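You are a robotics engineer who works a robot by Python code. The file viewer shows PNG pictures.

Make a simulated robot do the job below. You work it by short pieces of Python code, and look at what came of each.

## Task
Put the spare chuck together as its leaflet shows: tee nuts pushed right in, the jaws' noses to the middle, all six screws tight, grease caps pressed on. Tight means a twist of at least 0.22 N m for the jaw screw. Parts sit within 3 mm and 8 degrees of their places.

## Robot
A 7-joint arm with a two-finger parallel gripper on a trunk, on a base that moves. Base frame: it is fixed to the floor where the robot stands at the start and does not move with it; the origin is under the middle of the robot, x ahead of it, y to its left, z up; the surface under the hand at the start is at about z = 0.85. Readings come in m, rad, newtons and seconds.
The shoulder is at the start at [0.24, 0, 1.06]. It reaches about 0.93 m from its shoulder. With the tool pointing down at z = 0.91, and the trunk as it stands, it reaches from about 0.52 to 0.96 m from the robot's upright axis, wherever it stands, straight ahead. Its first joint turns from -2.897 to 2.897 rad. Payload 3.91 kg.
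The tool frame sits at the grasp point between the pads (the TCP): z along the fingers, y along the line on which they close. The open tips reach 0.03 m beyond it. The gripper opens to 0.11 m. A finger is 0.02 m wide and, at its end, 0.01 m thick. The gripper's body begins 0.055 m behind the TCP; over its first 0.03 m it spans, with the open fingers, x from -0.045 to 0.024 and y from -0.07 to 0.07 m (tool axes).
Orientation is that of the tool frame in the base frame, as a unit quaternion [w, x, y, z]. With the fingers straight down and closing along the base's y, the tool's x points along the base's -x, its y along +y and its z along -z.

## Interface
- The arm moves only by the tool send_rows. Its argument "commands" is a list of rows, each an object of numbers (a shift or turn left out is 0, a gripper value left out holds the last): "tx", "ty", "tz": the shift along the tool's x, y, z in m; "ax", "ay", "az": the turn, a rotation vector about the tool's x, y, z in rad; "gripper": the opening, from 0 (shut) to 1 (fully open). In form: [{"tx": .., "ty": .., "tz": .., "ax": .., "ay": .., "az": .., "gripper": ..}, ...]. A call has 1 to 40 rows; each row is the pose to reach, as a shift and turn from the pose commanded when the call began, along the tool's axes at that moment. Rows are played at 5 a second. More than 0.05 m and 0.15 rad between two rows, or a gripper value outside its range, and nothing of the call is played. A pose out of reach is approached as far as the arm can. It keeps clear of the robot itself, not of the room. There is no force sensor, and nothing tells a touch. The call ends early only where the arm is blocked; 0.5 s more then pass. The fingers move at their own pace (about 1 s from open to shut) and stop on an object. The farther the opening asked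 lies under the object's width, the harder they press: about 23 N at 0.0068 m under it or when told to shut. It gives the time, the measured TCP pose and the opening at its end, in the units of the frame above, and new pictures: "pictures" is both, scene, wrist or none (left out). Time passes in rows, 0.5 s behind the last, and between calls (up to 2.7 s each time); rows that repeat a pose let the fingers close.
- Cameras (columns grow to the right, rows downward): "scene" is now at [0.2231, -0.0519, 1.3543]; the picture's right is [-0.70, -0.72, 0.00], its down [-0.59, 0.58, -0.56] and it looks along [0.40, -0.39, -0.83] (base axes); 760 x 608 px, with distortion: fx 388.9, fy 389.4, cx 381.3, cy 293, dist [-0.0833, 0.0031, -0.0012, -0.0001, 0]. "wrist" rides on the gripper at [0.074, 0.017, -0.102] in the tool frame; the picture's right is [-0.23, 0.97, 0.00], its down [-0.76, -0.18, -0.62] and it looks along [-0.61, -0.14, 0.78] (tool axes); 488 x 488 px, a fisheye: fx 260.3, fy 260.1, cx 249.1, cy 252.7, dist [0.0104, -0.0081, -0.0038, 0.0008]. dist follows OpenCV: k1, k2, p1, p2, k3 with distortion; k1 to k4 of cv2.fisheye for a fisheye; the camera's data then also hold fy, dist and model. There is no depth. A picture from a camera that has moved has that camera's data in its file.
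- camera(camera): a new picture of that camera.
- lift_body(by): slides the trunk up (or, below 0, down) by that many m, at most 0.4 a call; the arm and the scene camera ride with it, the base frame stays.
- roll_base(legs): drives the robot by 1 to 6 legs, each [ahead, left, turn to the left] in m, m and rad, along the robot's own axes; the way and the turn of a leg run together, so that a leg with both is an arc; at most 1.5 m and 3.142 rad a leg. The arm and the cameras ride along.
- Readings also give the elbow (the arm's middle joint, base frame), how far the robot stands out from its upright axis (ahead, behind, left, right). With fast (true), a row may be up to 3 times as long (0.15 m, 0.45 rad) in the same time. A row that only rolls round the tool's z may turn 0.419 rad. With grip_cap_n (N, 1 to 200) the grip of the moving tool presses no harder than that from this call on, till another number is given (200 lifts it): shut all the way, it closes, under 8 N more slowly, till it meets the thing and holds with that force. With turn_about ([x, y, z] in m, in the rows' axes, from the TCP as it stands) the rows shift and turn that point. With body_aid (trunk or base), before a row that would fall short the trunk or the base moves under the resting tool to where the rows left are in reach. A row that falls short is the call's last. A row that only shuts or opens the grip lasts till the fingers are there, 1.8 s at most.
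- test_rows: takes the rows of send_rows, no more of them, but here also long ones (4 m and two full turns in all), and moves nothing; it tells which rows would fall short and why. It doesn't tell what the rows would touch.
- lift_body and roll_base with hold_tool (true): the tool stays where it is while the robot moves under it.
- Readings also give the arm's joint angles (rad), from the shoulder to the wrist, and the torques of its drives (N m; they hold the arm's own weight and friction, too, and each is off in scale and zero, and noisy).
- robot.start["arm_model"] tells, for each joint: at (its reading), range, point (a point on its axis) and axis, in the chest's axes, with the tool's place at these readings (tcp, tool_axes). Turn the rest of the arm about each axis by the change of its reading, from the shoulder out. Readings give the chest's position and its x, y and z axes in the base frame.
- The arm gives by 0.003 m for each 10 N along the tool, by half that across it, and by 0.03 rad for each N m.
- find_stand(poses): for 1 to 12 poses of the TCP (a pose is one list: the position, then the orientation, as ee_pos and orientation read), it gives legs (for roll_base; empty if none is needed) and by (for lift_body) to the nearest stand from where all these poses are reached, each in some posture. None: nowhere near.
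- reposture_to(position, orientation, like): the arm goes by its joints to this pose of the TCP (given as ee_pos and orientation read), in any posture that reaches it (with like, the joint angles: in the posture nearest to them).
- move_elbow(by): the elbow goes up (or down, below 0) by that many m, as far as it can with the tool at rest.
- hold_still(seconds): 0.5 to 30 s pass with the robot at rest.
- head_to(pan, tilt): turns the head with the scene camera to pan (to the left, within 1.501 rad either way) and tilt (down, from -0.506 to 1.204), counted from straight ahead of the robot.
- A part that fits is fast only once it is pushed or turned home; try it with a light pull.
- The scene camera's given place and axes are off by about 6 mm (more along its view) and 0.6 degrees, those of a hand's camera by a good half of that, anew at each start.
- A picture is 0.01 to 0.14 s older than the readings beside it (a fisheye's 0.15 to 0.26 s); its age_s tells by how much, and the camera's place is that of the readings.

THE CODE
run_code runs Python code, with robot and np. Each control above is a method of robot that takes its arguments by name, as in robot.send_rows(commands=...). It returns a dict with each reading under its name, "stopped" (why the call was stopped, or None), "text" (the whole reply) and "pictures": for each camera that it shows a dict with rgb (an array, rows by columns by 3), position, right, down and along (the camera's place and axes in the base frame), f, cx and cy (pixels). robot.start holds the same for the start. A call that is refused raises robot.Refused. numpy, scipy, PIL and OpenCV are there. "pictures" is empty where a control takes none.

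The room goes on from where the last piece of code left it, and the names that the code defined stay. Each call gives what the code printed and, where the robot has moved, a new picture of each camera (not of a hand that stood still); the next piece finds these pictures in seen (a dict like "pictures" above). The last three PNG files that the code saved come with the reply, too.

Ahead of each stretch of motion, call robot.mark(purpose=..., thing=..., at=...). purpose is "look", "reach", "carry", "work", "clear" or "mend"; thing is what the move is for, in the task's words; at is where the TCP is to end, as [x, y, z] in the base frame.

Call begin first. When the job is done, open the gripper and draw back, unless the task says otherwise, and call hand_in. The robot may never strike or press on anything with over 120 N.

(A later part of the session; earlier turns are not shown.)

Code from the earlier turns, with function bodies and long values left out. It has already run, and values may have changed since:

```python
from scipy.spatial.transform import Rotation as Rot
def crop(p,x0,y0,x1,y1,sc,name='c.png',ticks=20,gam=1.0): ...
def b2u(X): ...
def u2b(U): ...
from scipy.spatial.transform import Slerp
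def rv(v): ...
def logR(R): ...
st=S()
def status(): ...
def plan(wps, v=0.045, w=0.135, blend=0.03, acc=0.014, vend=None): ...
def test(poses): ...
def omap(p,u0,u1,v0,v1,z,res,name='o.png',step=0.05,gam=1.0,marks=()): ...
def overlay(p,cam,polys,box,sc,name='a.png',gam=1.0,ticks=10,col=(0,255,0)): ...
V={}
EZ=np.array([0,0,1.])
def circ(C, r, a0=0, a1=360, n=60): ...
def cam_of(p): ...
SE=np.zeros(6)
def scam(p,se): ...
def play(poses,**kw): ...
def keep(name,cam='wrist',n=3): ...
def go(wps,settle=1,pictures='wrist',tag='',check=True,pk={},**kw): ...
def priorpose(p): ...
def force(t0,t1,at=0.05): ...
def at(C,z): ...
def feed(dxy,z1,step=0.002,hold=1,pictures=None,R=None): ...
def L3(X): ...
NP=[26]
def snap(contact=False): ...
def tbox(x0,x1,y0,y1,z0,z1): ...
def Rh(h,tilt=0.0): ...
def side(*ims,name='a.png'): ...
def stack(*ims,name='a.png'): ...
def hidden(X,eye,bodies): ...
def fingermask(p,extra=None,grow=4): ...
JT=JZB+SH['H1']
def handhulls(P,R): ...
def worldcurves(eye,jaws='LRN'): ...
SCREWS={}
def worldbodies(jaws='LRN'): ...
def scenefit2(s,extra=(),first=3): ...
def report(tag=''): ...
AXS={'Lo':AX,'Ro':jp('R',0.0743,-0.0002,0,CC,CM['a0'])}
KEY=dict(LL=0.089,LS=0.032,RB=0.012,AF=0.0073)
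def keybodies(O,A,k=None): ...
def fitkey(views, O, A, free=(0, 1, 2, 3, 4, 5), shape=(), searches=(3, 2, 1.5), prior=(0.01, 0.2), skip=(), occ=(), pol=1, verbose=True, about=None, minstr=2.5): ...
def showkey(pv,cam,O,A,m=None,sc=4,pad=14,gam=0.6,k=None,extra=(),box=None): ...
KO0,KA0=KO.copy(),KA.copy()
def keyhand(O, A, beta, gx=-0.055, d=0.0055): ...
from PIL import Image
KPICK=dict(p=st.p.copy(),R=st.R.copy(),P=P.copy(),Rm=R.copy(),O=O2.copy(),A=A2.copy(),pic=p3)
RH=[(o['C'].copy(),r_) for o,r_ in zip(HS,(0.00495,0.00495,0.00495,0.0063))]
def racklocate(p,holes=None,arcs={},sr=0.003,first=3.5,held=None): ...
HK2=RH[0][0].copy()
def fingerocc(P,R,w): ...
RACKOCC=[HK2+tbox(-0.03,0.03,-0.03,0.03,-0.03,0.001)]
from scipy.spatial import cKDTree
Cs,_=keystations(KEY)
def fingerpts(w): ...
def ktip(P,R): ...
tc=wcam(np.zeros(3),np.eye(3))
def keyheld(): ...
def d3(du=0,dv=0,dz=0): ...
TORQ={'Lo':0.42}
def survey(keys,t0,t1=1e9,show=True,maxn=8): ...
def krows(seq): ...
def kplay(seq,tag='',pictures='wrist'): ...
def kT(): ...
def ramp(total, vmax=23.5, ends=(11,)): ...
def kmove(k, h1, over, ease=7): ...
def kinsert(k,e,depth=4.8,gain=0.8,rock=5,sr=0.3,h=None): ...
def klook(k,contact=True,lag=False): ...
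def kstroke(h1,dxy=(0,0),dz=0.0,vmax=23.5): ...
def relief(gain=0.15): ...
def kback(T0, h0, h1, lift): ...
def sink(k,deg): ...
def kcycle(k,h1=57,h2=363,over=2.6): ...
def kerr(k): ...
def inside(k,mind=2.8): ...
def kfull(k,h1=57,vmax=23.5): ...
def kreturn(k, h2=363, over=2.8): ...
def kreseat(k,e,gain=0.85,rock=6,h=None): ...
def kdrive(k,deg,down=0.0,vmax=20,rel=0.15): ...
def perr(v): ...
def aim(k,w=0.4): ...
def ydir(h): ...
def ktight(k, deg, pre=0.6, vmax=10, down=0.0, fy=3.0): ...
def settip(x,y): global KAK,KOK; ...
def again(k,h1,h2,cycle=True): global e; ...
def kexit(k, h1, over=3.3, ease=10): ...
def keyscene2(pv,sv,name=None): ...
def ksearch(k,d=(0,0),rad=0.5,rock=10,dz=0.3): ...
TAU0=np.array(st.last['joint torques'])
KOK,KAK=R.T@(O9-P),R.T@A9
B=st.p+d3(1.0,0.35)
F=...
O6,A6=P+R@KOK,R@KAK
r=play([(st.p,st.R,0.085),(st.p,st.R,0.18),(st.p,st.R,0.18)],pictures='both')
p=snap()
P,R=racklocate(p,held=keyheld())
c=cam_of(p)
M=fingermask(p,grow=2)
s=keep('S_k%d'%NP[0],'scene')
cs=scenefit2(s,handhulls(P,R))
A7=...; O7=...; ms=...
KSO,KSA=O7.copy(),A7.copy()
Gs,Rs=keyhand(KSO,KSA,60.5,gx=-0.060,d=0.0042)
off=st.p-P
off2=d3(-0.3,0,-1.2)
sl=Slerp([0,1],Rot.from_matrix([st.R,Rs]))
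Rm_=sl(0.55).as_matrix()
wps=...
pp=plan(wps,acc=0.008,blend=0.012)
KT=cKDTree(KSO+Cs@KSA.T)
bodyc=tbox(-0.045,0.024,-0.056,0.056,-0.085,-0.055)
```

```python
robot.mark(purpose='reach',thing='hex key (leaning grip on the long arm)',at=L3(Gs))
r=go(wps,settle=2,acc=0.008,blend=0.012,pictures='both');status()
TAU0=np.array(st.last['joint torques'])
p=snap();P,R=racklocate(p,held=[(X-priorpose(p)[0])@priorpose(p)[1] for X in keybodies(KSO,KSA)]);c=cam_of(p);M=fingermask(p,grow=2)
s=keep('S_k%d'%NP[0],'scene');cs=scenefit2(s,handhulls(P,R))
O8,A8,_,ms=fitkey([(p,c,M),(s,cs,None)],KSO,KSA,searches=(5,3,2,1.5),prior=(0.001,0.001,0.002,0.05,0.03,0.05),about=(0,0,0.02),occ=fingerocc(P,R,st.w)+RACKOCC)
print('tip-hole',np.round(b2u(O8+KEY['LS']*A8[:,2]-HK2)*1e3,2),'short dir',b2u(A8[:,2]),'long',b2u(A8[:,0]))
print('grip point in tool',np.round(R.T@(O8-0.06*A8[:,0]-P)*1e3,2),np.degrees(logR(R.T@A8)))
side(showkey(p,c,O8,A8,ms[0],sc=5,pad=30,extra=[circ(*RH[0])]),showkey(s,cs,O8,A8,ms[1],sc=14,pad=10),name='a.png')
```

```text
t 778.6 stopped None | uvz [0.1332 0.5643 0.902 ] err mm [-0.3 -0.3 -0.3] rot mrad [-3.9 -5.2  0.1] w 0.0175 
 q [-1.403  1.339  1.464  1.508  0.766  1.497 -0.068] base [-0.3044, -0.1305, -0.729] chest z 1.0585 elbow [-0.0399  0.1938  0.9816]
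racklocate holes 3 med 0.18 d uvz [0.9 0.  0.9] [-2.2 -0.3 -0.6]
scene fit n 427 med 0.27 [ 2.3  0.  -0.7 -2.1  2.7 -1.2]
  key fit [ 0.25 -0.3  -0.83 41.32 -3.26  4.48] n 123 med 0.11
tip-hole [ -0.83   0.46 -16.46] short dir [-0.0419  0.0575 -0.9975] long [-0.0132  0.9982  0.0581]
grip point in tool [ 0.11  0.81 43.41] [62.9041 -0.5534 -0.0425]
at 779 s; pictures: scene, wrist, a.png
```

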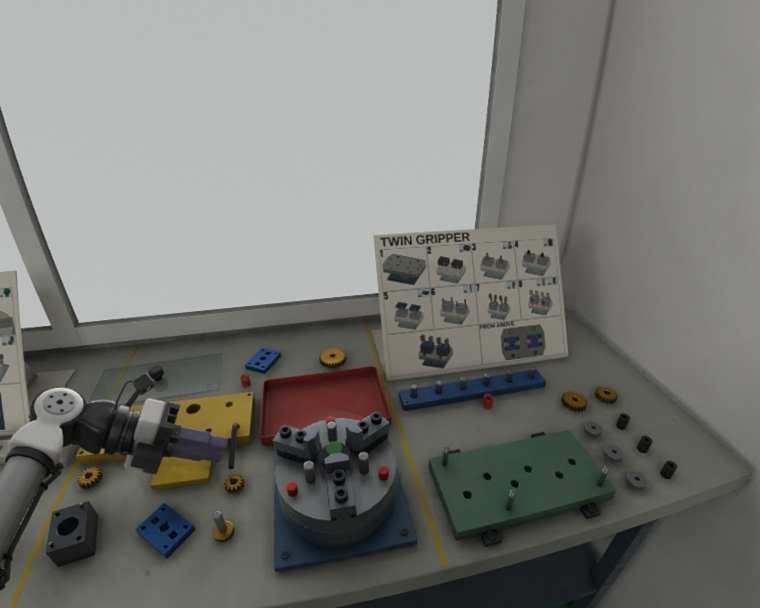

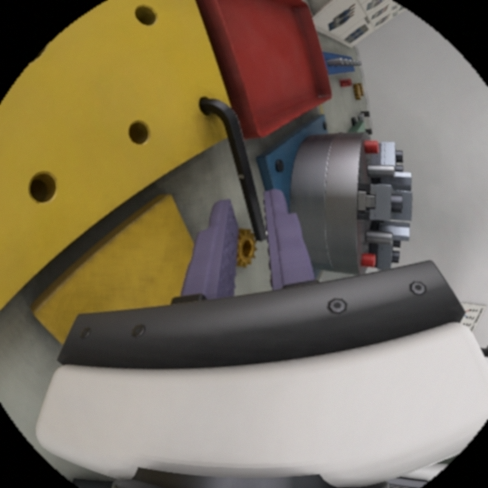

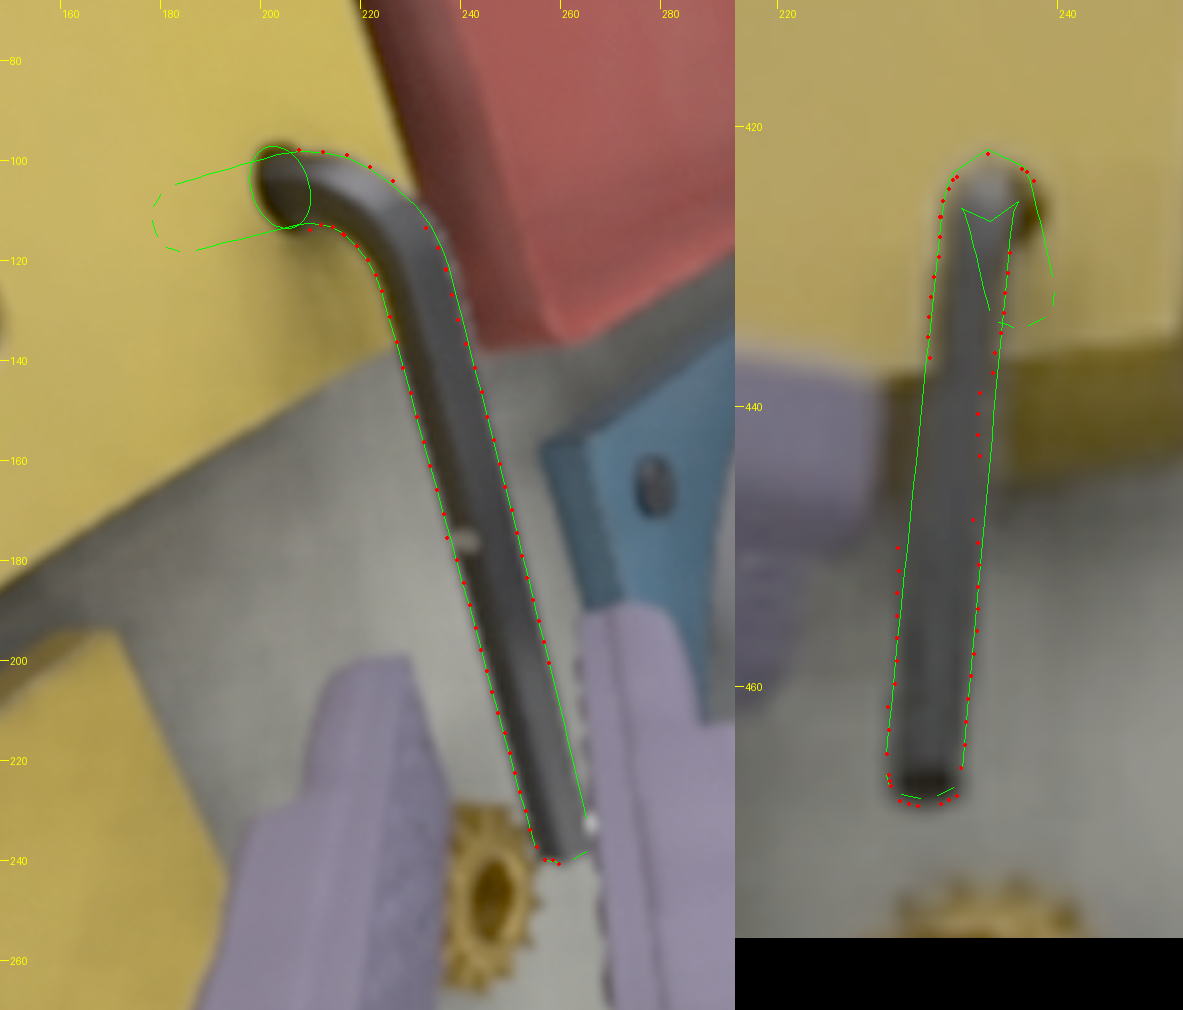

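```python
KSO,KSA=O8.copy(),A8.copy()
G1=st.p+st.R@np.array([0,0.0008,0.0178])
r=go([(G1,st.R,0.125,0.008)],settle=2,acc=0.006,pictures='wrist');report()
p=snap();P,R=racklocate(p,held=[(X-priorpose(p)[0])@priorpose(p)[1] for X in keybodies(KSO,KSA)]);c=cam_of(p);M=fingermask(p,grow=2)
O8,A8,_,ms=fitkey([(p,c,M)],KSO,KSA,searches=(4,2,1.5),prior=(0.0005,0.0005,0.0005,0.01,0.01,0.01),about=(0,0,0.02),occ=fingerocc(P,R,st.w)+RACKOCC)
gp=R.T@(O8-0.06*A8[:,0]-P);print('grip point in tool',np.round(gp*1e3,2),np.degrees(logR(R.T@A8)))
if abs(gp[1])<0.0015 and 0.0235<gp[2]<0.0275:
    G2=st.p+st.R@np.array([0,0.6*gp[1],0.6*(gp[2]-0.0255)])
    r=play([(G2,st.R,0.0)]*3,pictures='both');report()
    p=snap(True);P,R=racklocate(p,held=[(X-P)@R for X in keybodies(KSO,KSA)]);c=cam_of(p);M=fingermask(p,grow=2)
    O8,A8,_,ms=fitkey([(p,c,M)],KSO,KSA,searches=(4,2,1.5),prior=(0.0005,0.0005,0.0005,0.02,0.02,0.02),about=(0,0,0.02),occ=fingerocc(P,R,st.w)+RACKOCC)
    print('grip point in tool',np.round(R.T@(O8-0.06*A8[:,0]-P)*1e3,2),np.degrees(logR(R.T@A8)))
showkey(p,c,O8,A8,ms[0],sc=5,pad=30).save('a.png')
```

```text
t 779.7 j7 -0.084 tau7 0.14 z 0.8946 (err 0.4) rot err [0.5 3.2 5.6] F [-0.2 -0.9  0.4] w 0.0144
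racklocate holes 2 med 0.14 d uvz [ 2.6 -0.5 -0.9] [-0.1  0.  -2.8]
  key fit [  0.17  -0.23   1.15   3.72   6.22 -10.45] n 63 med 0.21
grip point in tool [ 0.88 -0.61 25.48] [63.0259  0.2711 -0.4814]
 t 780.9 j7 -0.084 tau7 0.13 z 0.8945 (err 0.6) rot err [-0.1  1.6  4.6] F [-0.2 -1.  -0.1] w 0.0071
racklocate holes 2 med 0.11 d uvz [ 2.4 -0.6 -1.3] [ 0.1 -0.1 -2. ]
  key fit [ 0.02 -0.18  0.42  1.51  1.47  0.45] n 40 med 0.13
grip point in tool [ 0.87  0.35 24.72] [62.8639 -0.3294 -0.0774]
at 781 s; pictures: scene, wrist, a.png
```

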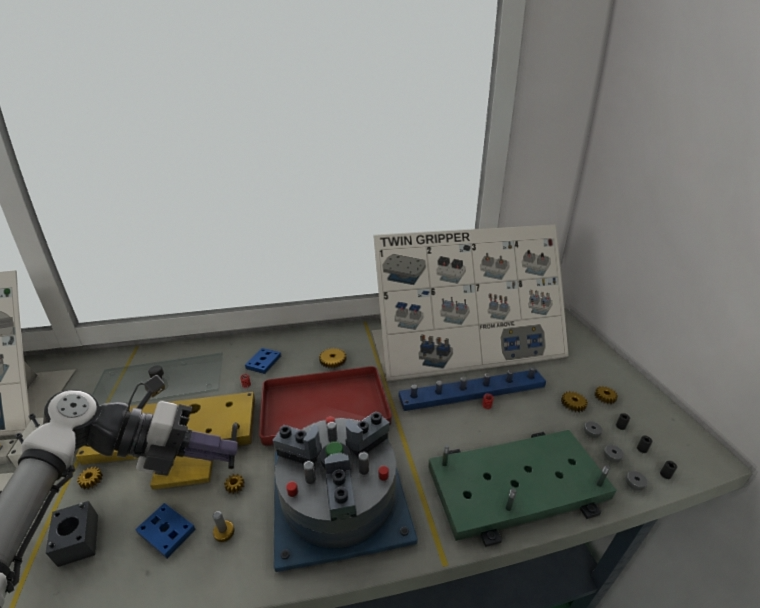

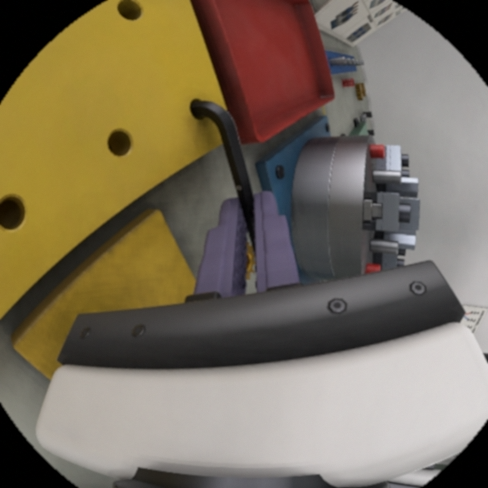

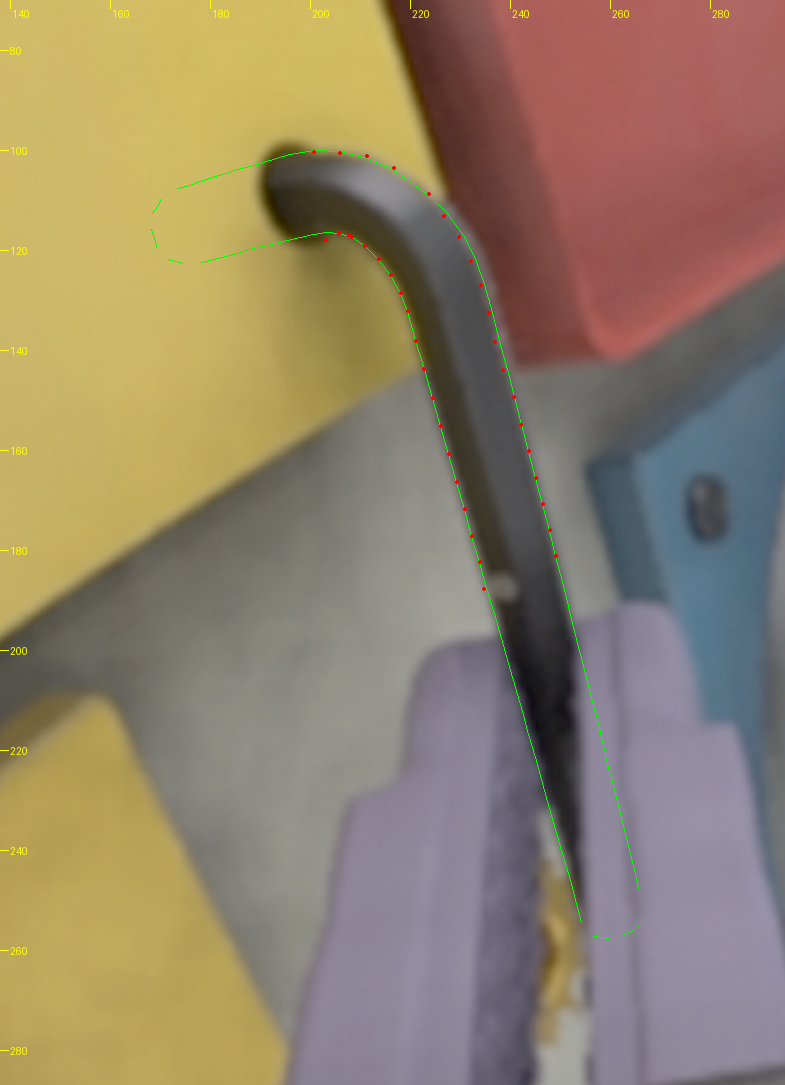

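```python
Ok,Ak=R.T@(O8-P),R.T@A8
KOF=KPICK['O']+d3(7,0,0);KAF=KPICK['A']
Rf=KAF@Ak.T;Gf=KOF-Rf@Ok;print(b2u(Gf),b2u(Rf[:,2]),b2u(KOF))
d=-(0.6*A8[:,2]+0.4*-EZ);sl=Slerp([0,1],Rot.from_matrix([st.R,Rf]))
wps=[(st.p+0.024*d,st.R,None,0.007),(st.p+0.045*d,sl(0.03).as_matrix(),None),(at(0.62*st.p+0.38*Gf,0.965),sl(0.38).as_matrix(),None),(Gf+[0,0,0.035],sl(0.97).as_matrix(),None),(Gf+[0,0,0.010],Rf,None,0.012)]
pp=plan(wps,acc=0.01,blend=0.02);print(len(pp),test(pp))
pts={'body':tbox(-0.045,0.024,-0.056,0.056,-0.11,-0.055),'fing':tbox(-0.01,0.01,-0.015,0.015,0,0.03),'key':np.vstack(keybodies(Ok,Ak))}
for x in pp:
    o=''
    for n,X in pts.items():
        W=np.array([b2u(w) for w in x[0]+X@x[1].T]);o+=' %s %s'%(n,np.round(W[W[:,2].argmin()],3))
    print(np.round(b2u(x[0]),3),o)
```

```text
[0.0293 0.5359 0.8872] [-0.0238  0.4555 -0.8899] [0.0894 0.5506 0.8651]
24 every row is in reach
[0.149 0.565 0.9  ]  body [0.074 0.52  0.876] fing [0.168 0.557 0.872] key [0.171 0.627 0.863]
[0.149 0.565 0.907]  body [0.074 0.52  0.883] fing [0.168 0.557 0.879] key [0.171 0.626 0.87 ]
[0.149 0.564 0.914]  body [0.074 0.519 0.889] fing [0.168 0.556 0.885] key [0.172 0.626 0.877]
[0.149 0.564 0.921]  body [0.074 0.52  0.897] fing [0.168 0.556 0.893] key [0.172 0.626 0.884]
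[0.149 0.564 0.935]  body [0.072 0.522 0.912] fing [0.167 0.556 0.906] key [0.173 0.626 0.899]
[0.145 0.563 0.941]  body [0.066 0.525 0.92 ] fing [0.161 0.555 0.911] key [0.17  0.625 0.906]
[0.139 0.561 0.945]  body [0.056 0.529 0.927] fing [0.152 0.555 0.913] key [0.165 0.624 0.912]
[0.13 0.56 0.95]  body [0.044 0.535 0.936] fing [0.141 0.554 0.917] key [0.158 0.623 0.919]
[0.122 0.558 0.954]  body [0.033 0.54  0.947] fing [0.13  0.554 0.921] key [0.152 0.621 0.926]
[0.113 0.556 0.959]  body [0.023 0.545 0.957] fing [0.118 0.555 0.925] key [0.118 0.534 0.929]
[0.105 0.554 0.964]  body [0.015 0.55  0.969] fing [0.107 0.555 0.929] key [0.108 0.533 0.932]
[0.097 0.552 0.961]  body [0.007 0.554 0.973] fing [0.096 0.555 0.926] key [0.096 0.533 0.928]
[0.089 0.55  0.957]  body [0.001 0.558 0.976] fing [0.086 0.556 0.922] key [0.084 0.533 0.922]
[0.081 0.548 0.952]  body [-0.005  0.561  0.979] fing [0.075 0.557 0.918] key [0.072 0.534 0.917]
[0.072 0.546 0.947]  body [-0.009  0.563  0.982] fing [0.065 0.558 0.915] key [0.06  0.536 0.912]
[0.064 0.545 0.943]  body [0.04  0.466 0.98 ] fing [0.07  0.532 0.91 ] key [0.048 0.537 0.908]
[0.056 0.543 0.938]  body [0.029 0.463 0.972] fing [0.058 0.532 0.905] key [0.037 0.539 0.904]
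[0.048 0.541 0.933]  body [0.018 0.461 0.964] fing [0.047 0.532 0.899] key [0.026 0.541 0.901]
[0.041 0.539 0.929]  body [0.007 0.46  0.957] fing [0.036 0.533 0.895] key [0.017 0.543 0.899]
[0.035 0.537 0.926]  body [-0.001  0.459  0.952] fing [0.028 0.534 0.891] key [0.009 0.544 0.897]
[0.031 0.536 0.923]  body [-0.007  0.458  0.948] fing [0.023 0.534 0.889] key [0.005 0.545 0.896]
[0.03  0.536 0.917]  body [-0.01   0.458  0.941] fing [0.021 0.535 0.883] key [0.003 0.546 0.89 ]
[0.029 0.536 0.906]  body [-0.011  0.458  0.93 ] fing [0.02  0.535 0.873] key [0.002 0.546 0.881]
[0.029 0.536 0.897]  body [-0.012  0.459  0.921] fing [0.019 0.536 0.864] key [0.002 0.543 0.872]
at 781 s; pictures: scene, wrist
```

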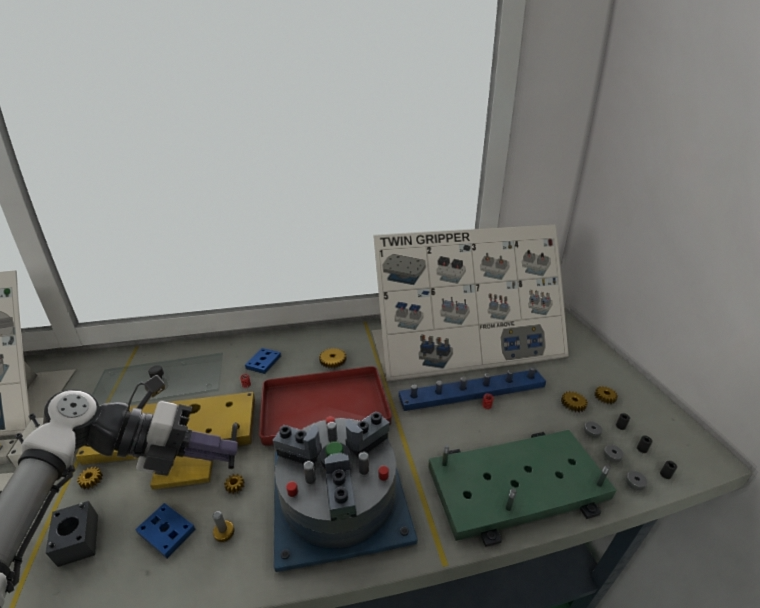

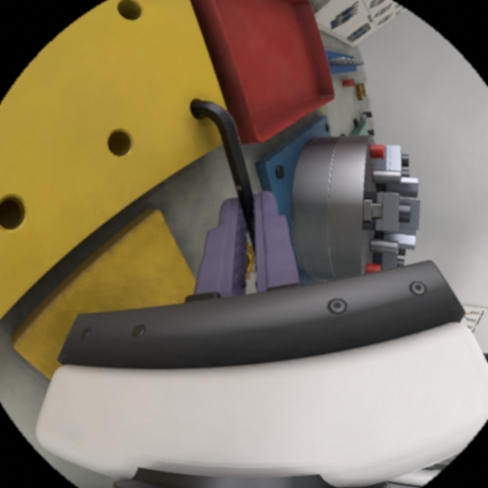

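```python
robot.mark(purpose='carry',thing='hex key back onto its block',at=L3(Gf))
r=go(wps[:1],settle=0,acc=0.01,pictures='wrist');report();F=force(TAU0,r['joint torques'])
if abs(F[2])<4 and st.w<0.0078:
    r=go(wps[1:],settle=2,acc=0.01,blend=0.02,pictures='both');status();TAU0=np.array(st.last['joint torques'])
    p=snap();P,R=priorpose(p);c=cam_of(p);M=fingermask(p,grow=2)
    Oq,Aq,_,ms=fitkey([(p,tc,M)],Ok,Ak,searches=(4,2,1.5),prior=(0.001,0.0003,0.0003,0.05,0.02,0.02),about=(-0.06,0,0))
    print('grip point in tool',np.round((Oq-0.06*Aq[:,0])*1e3,2),np.degrees(logR(Aq)))
    print('key origin',b2u(P+R@Oq),'long',b2u(R@Aq[:,0]),'short',b2u(R@Aq[:,2]))
    showkey(p,tc,Oq,Aq,ms[0],sc=4,pad=50).save('a.png')
```

```text
t 782.2 j7 -0.115 tau7 0.17 z 0.9197 (err 1.8) rot err [0.5 3.2 5.6] F [-0.7 -1.2  0.5] w 0.0071
t 786.7 stopped None | uvz [0.0278 0.5365 0.8979] err mm [1.4 0.7 0.7] rot mrad [-1.9  3.  -1.7] w 0.0071 
 q [-1.677  1.484  1.459  2.044  1.787  1.276  1.138] base [-0.3044, -0.1305, -0.729] chest z 1.0585 elbow [-0.0602  0.0938  1.0349]
  key fit [-0.23  0.07  0.06 45.72  0.23 13.86] n 59 med 0.19
grip point in tool [ 0.64  0.34 24.81] [65.4797 -0.7579  0.653 ]
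key origin [0.0891 0.5507 0.8747] long [ 0.9981  0.0611 -0.012 ] short [-0.0605  0.9972  0.045 ]
at 787 s; pictures: scene, wrist, a.png
```

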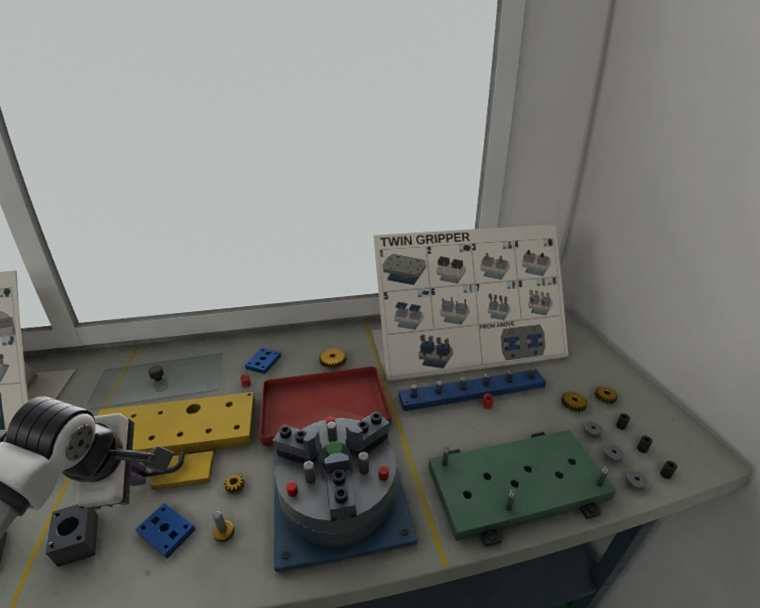

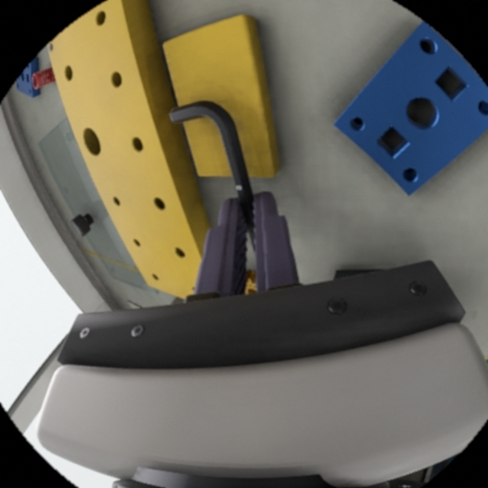

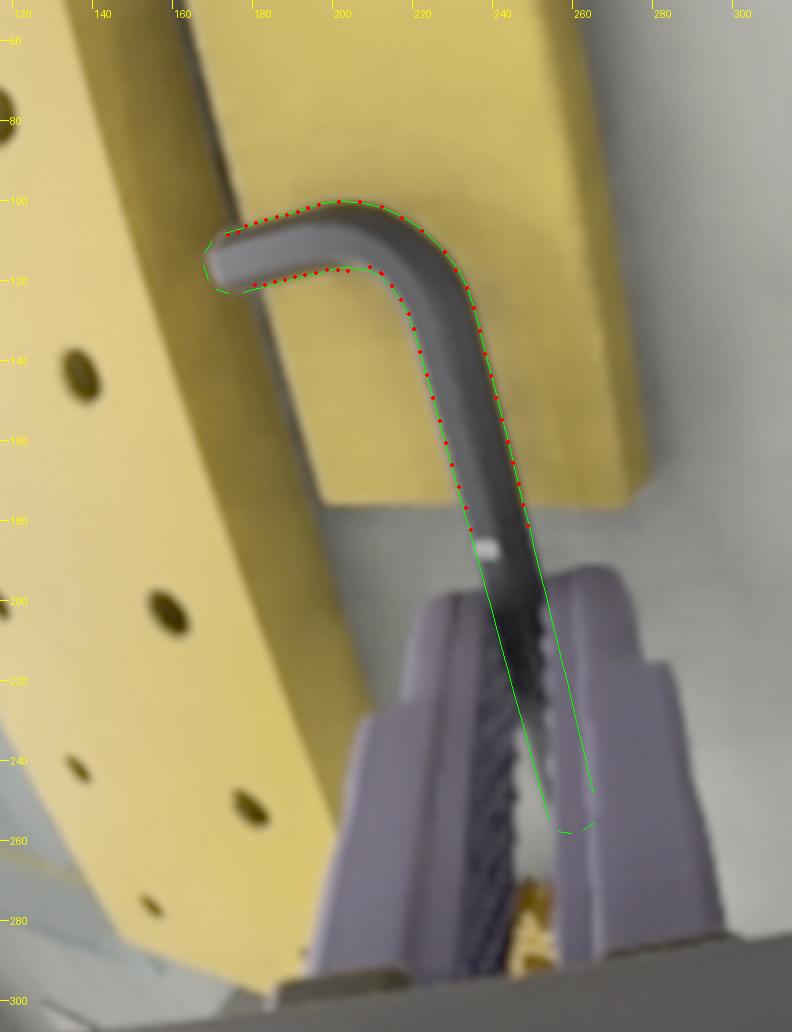

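```python
print(b2u(KPICK['p']),b2u(st.p),np.degrees(logR(st.R.T@KPICK['R'])))
G1=at(st.p+d3(0.8,0.3),KPICK['p'][2]-0.0004)
r=go([(G1,KPICK['R'],None,0.004)],settle=2,acc=0.004,pictures='both');report()
p=snap(True);P,R=priorpose(p);M=fingermask(p,grow=2)
Oq2,Aq2,_,ms=fitkey([(p,tc,M)],Oq,Aq,searches=(4,2,1.5),prior=(0.001,0.0003,0.0003,0.05,0.02,0.02),about=(-0.06,0,0))
print('key origin',b2u(P+R@Oq2),'long',b2u(R@Aq2[:,0]),'short',b2u(R@Aq2[:,2]))
side(crop(p,140,10,300,270,4,None,20,0.7),crop(KPICK['pic'],140,10,300,270,4,None,20,0.7),name='a.png')
```

```text
[0.0279 0.5366 0.8868] [0.0293 0.5359 0.8972] [-1.1358 -0.3148 -0.4048]
 t 787.8 j7 1.122 tau7 0.13 z 0.8900 (err 3.6) rot err [ 9.1  2.3 -3.3] F [0.1 0.8 3.6] w 0.0071
  key fit [ -0.06  -0.03   0.28 -28.68   0.38   2.84] n 67 med 0.21
key origin [0.0892 0.5509 0.8664] long [ 0.9973  0.0725 -0.0139] short [-0.0724  0.9974  0.006 ]
at 788 s; pictures: scene, wrist, a.png
```

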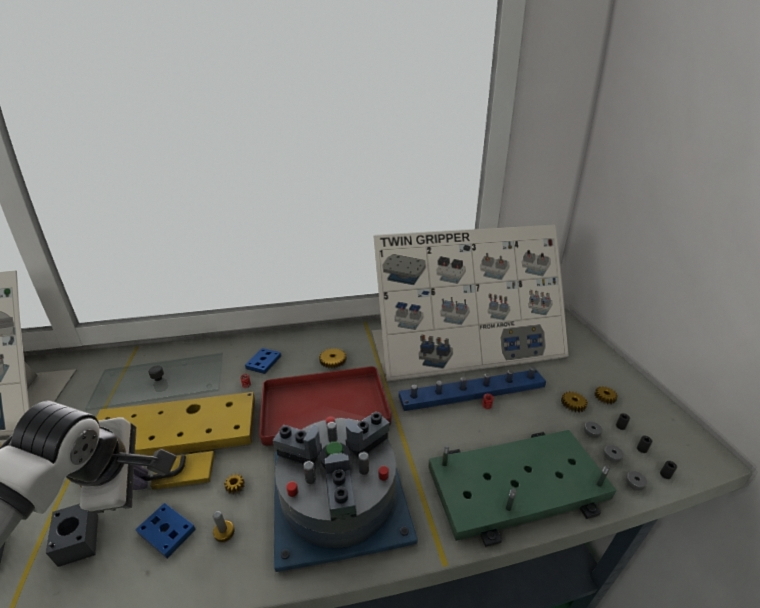

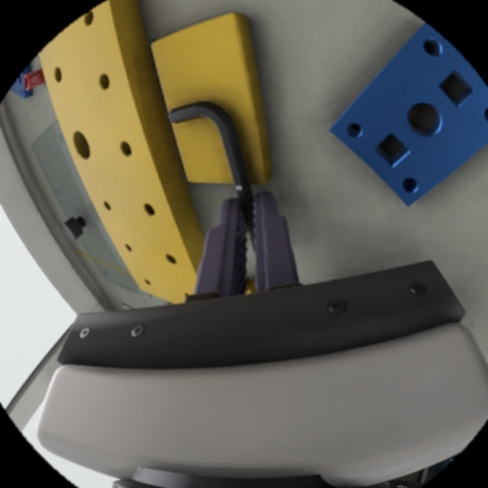

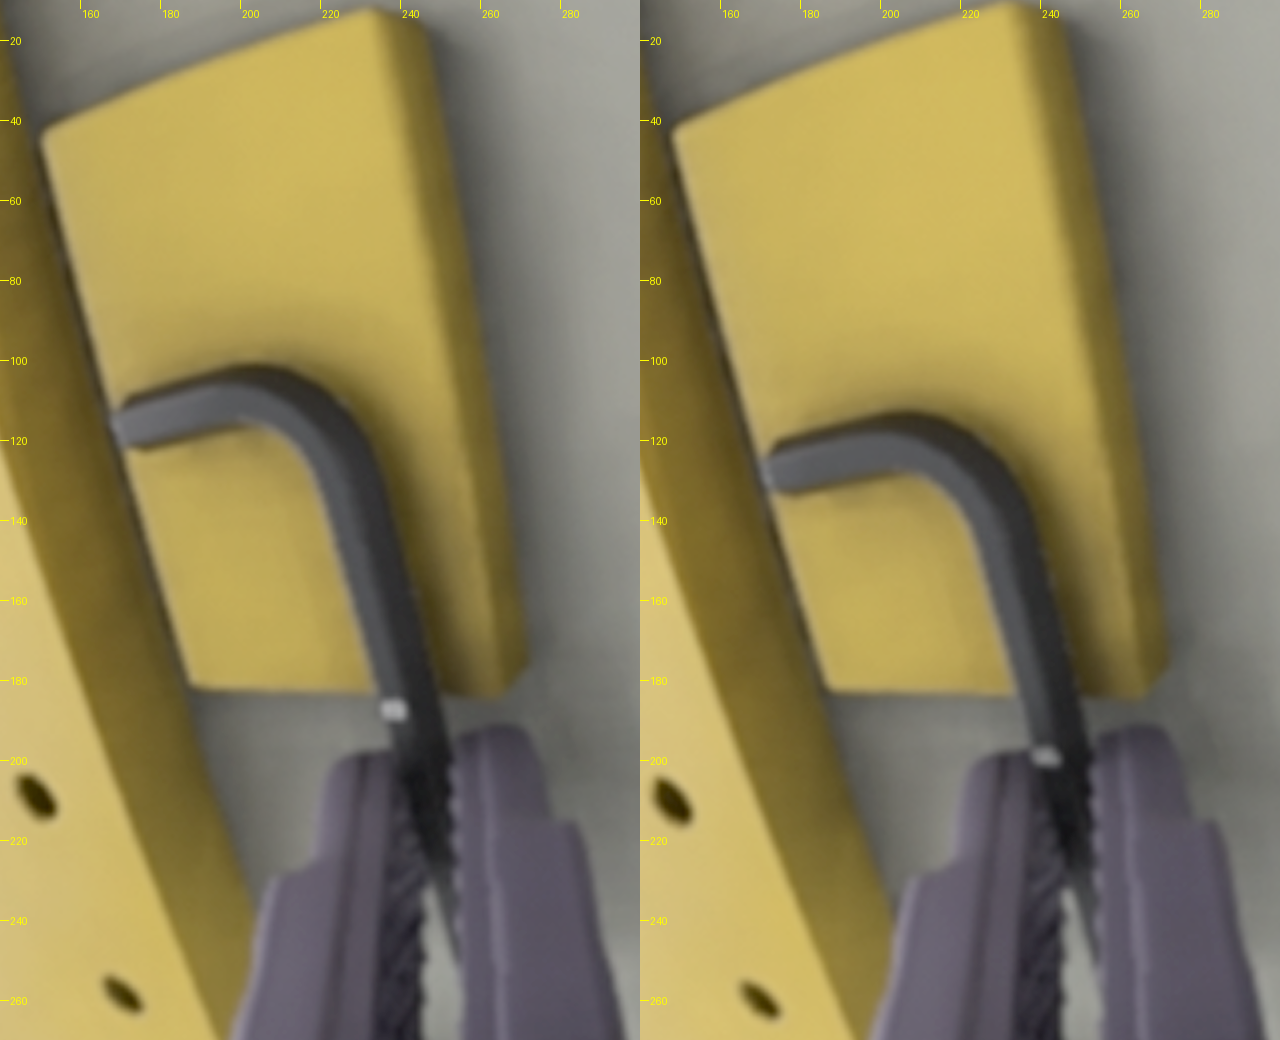

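```python
G1=st.p+[0,0,0.0012]
END=u2b([0.04,0.47,1.03])
robot.mark(purpose='clear',thing='hex key',at=L3(END))
r=play([(G1,st.R,None),(G1,st.R,0.125),(G1,st.R,0.125)],pictures='wrist');report()
p=snap();P,R=priorpose(p);c=cam_of(p);M=fingermask(p,grow=2)
O2,A2,_,ms=fitkey([(p,c,M)],KOF,KAF,free=(0,2,4),searches=(4,2,1.5));gp=R.T@(O2-0.06*A2[:,0]-P);print(b2u(O2),'grip point in tool',np.round(gp*1e3,2))
if abs(gp[1])<0.0022:
    r=go([(st.p-0.022*st.R[:,2],st.R,0.14,0.012),(st.p-0.07*st.R[:,2],st.R,0.3),(END,Rh(184,0),0.7)],settle=1,acc=0.012,pictures='both');status()
```

```text
t 788.7 j7 1.121 tau7 0.07 z 0.8893 (err 1.7) rot err [ 1.9  2.9 -5.3] F [0.1 0.3 0.3] w 0.014
  key fit [-0.96  1.32 -0.67] n 91 med 0.13
[0.0884 0.5518 0.8651] grip point in tool [ 0.09 -0.25 26.47]
t 791.0 stopped None | uvz [0.0392 0.468  1.0306] err mm [-1.   1.9  0.6] rot mrad [-2.7  0.9 -3.9] w 0.0768 
 q [-1.595  1.822  1.29   1.868  1.241  1.754  1.166] base [-0.3044, -0.1305, -0.729] chest z 1.0582 elbow [-0.0472  0.128   1.1556]
at 791 s; pictures: scene, wrist
```

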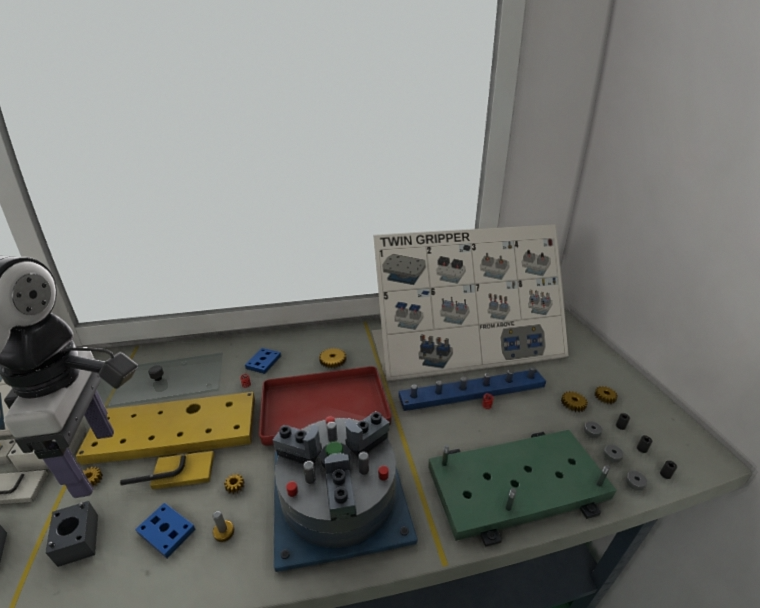

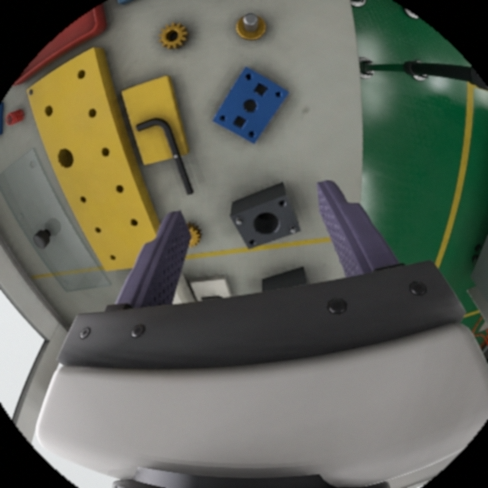

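```python
s=keep('S_end','scene',6);cs=scenefit2(s,handhulls(st.mp,st.mR))
for k in SCREWS: SCREWS[k]=at(AXS[k],JT+0.010)
cur=worldcurves(cs['position']);B=worldbodies();L_=[]
for n,(X,N) in cur.items():
    i=np.where(~hidden(X,cs['position'],B))[0]
    for g in np.split(i,np.where(np.diff(i)>1)[0]+1):
        if len(g)>1: L_.append(X[g])
L_+=[circ(X,0.008) for X in SCREWS.values()]
bx=(265,400,410,550)
side(overlay(s,cs,L_,bx,6,None,0.7,20),crop(s,*bx,6,None,20,0.7),name='a.png')
sideviews=[v for n,v in V.items() if n[0]=='W' and 778<v.get('t',0)<781.5]
side(*[crop(v,290,120,440,290,5,None,20,0.7).rotate(90,expand=True) for v in sideviews[:2]],name='b.png')
KO,KA,_,ms=fitkey([(s,cs,None)],KOF,KAF,free=(0,2,4));print('key',b2u(KO),np.degrees(np.arctan2(*b2u(KA[:,0])[1::-1])),'was',b2u(KO0))
print(TORQ,[ (n,v.get('t'),v.get('stand')) for n,v in V.items() if n[0]=='S'][:14])
```

```text
scene fit n 431 med 0.26 [ 1.9  0.  -0.5 -2.   2.6 -0.8]
  key fit [1.08 0.59 2.46] n 104 med 0.10
key [0.0905 0.5512 0.8651] 3.354720195330621 was [0.0825 0.5526 0.8651]
{'Lo': 0.42, 'Li': 0.41, 'Ri': 0.45, 'Ro': 0.43, 'Ni': 0.43, 'No': 0.43} [('S5', 8.2, None), ('S4', 8.2, None), ('S6', 8.2, None), ('S7', 8.2, None), ('S8', 21.1, 1), ('S9', 22.9, 1), ('S10', 23.9, 1), ('S11', 24.9, 1), ('S12', 35.1, 1), ('S13', 40.9, 1), ('S14', 47.6, 1), ('S15', 61.7, 1), ('S16', 75.6, 1), ('S17', 122.7, 1)]
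at 791 s; pictures: a.png, b.png
```

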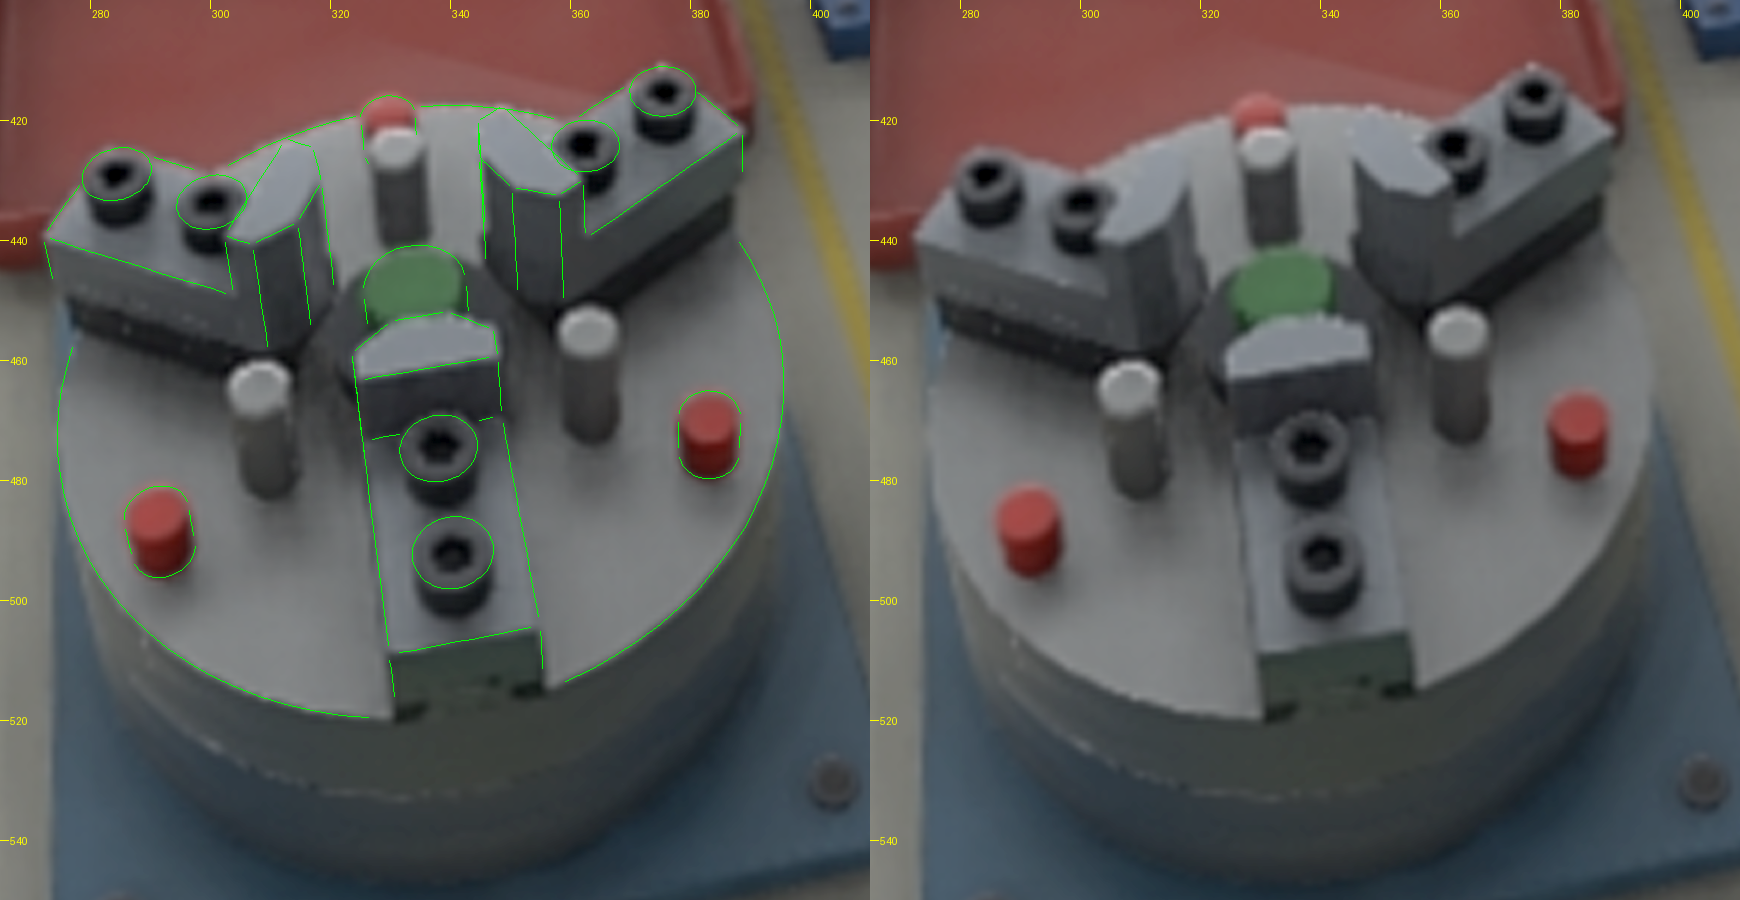

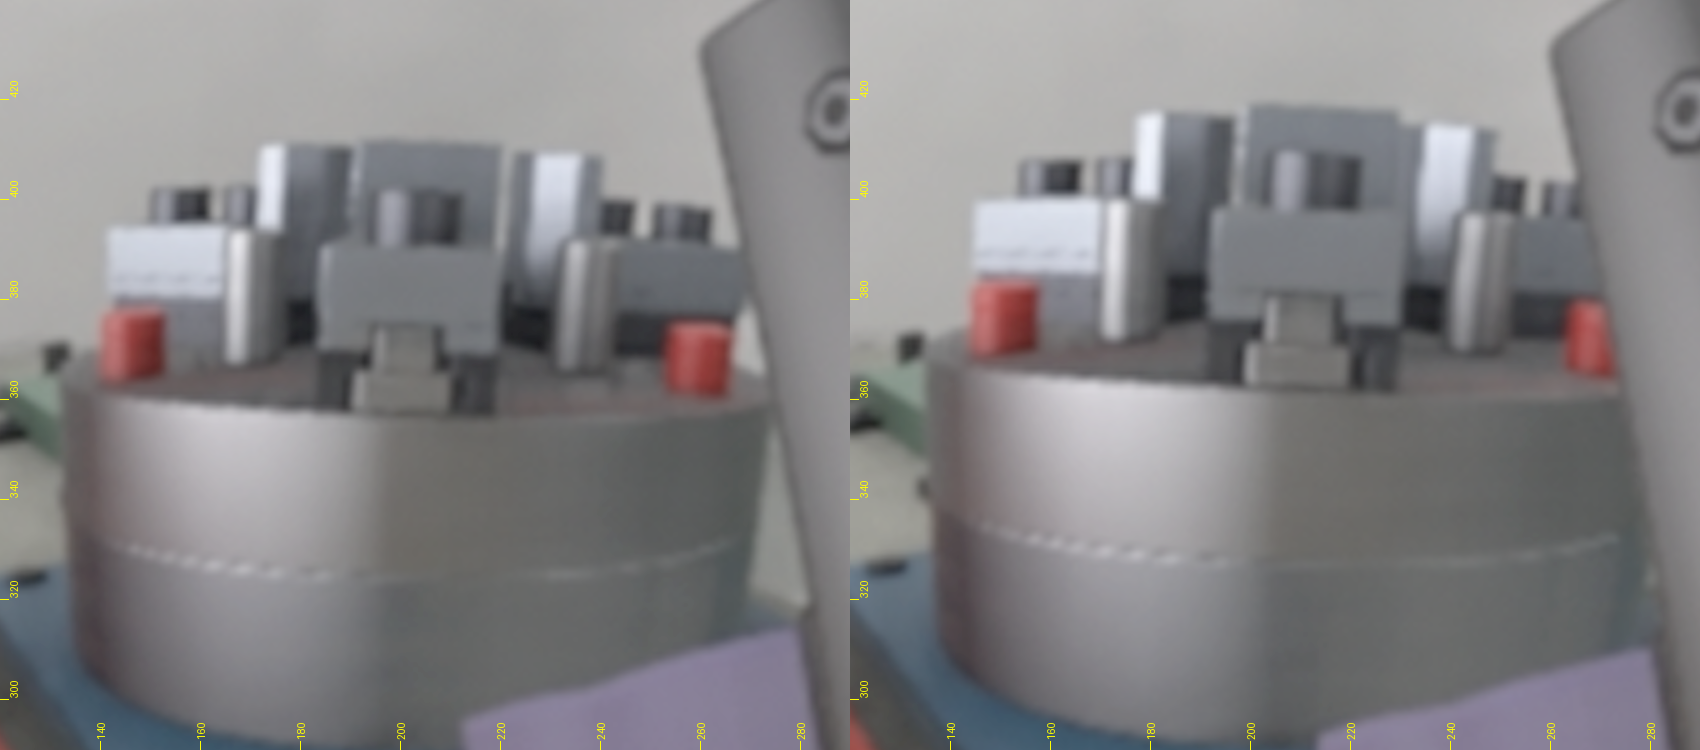

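```python
for n in('L0','L1','L2'):
    v=globals()[n];print(n,type(v),(v.get('cam'),v.get('t'),v['rgb'].shape) if isinstance(v,dict) else getattr(v,'shape',None))
s0=V['S5'];c0=scam(s0,SE) if 'fit' not in s0 else s0['fit']
a=omap(dict(c0,rgb=s0['rgb']),-0.2,0.8,0.33,0.88,0.855,0.0007,None,0.1,0.8);b=omap(dict(cs,rgb=s['rgb']),-0.2,0.8,0.33,0.88,0.855,0.0007,None,0.1,0.8)
stack(a,b,name='a.png')
ims=[Image.fromarray(globals()[n]['rgb'].astype(np.uint8)) for n in('L0','L1','L2') if isinstance(globals()[n],dict)]
if ims: side(*ims,name='b.png')
```

```text
L0 <class 'dict'> ('wrist', 8.2, (488, 488, 3))
L1 <class 'dict'> ('wrist', 8.2, (488, 488, 3))
L2 <class 'dict'> ('wrist', 8.2, (488, 488, 3))
at 791 s; pictures: a.png, b.png
```

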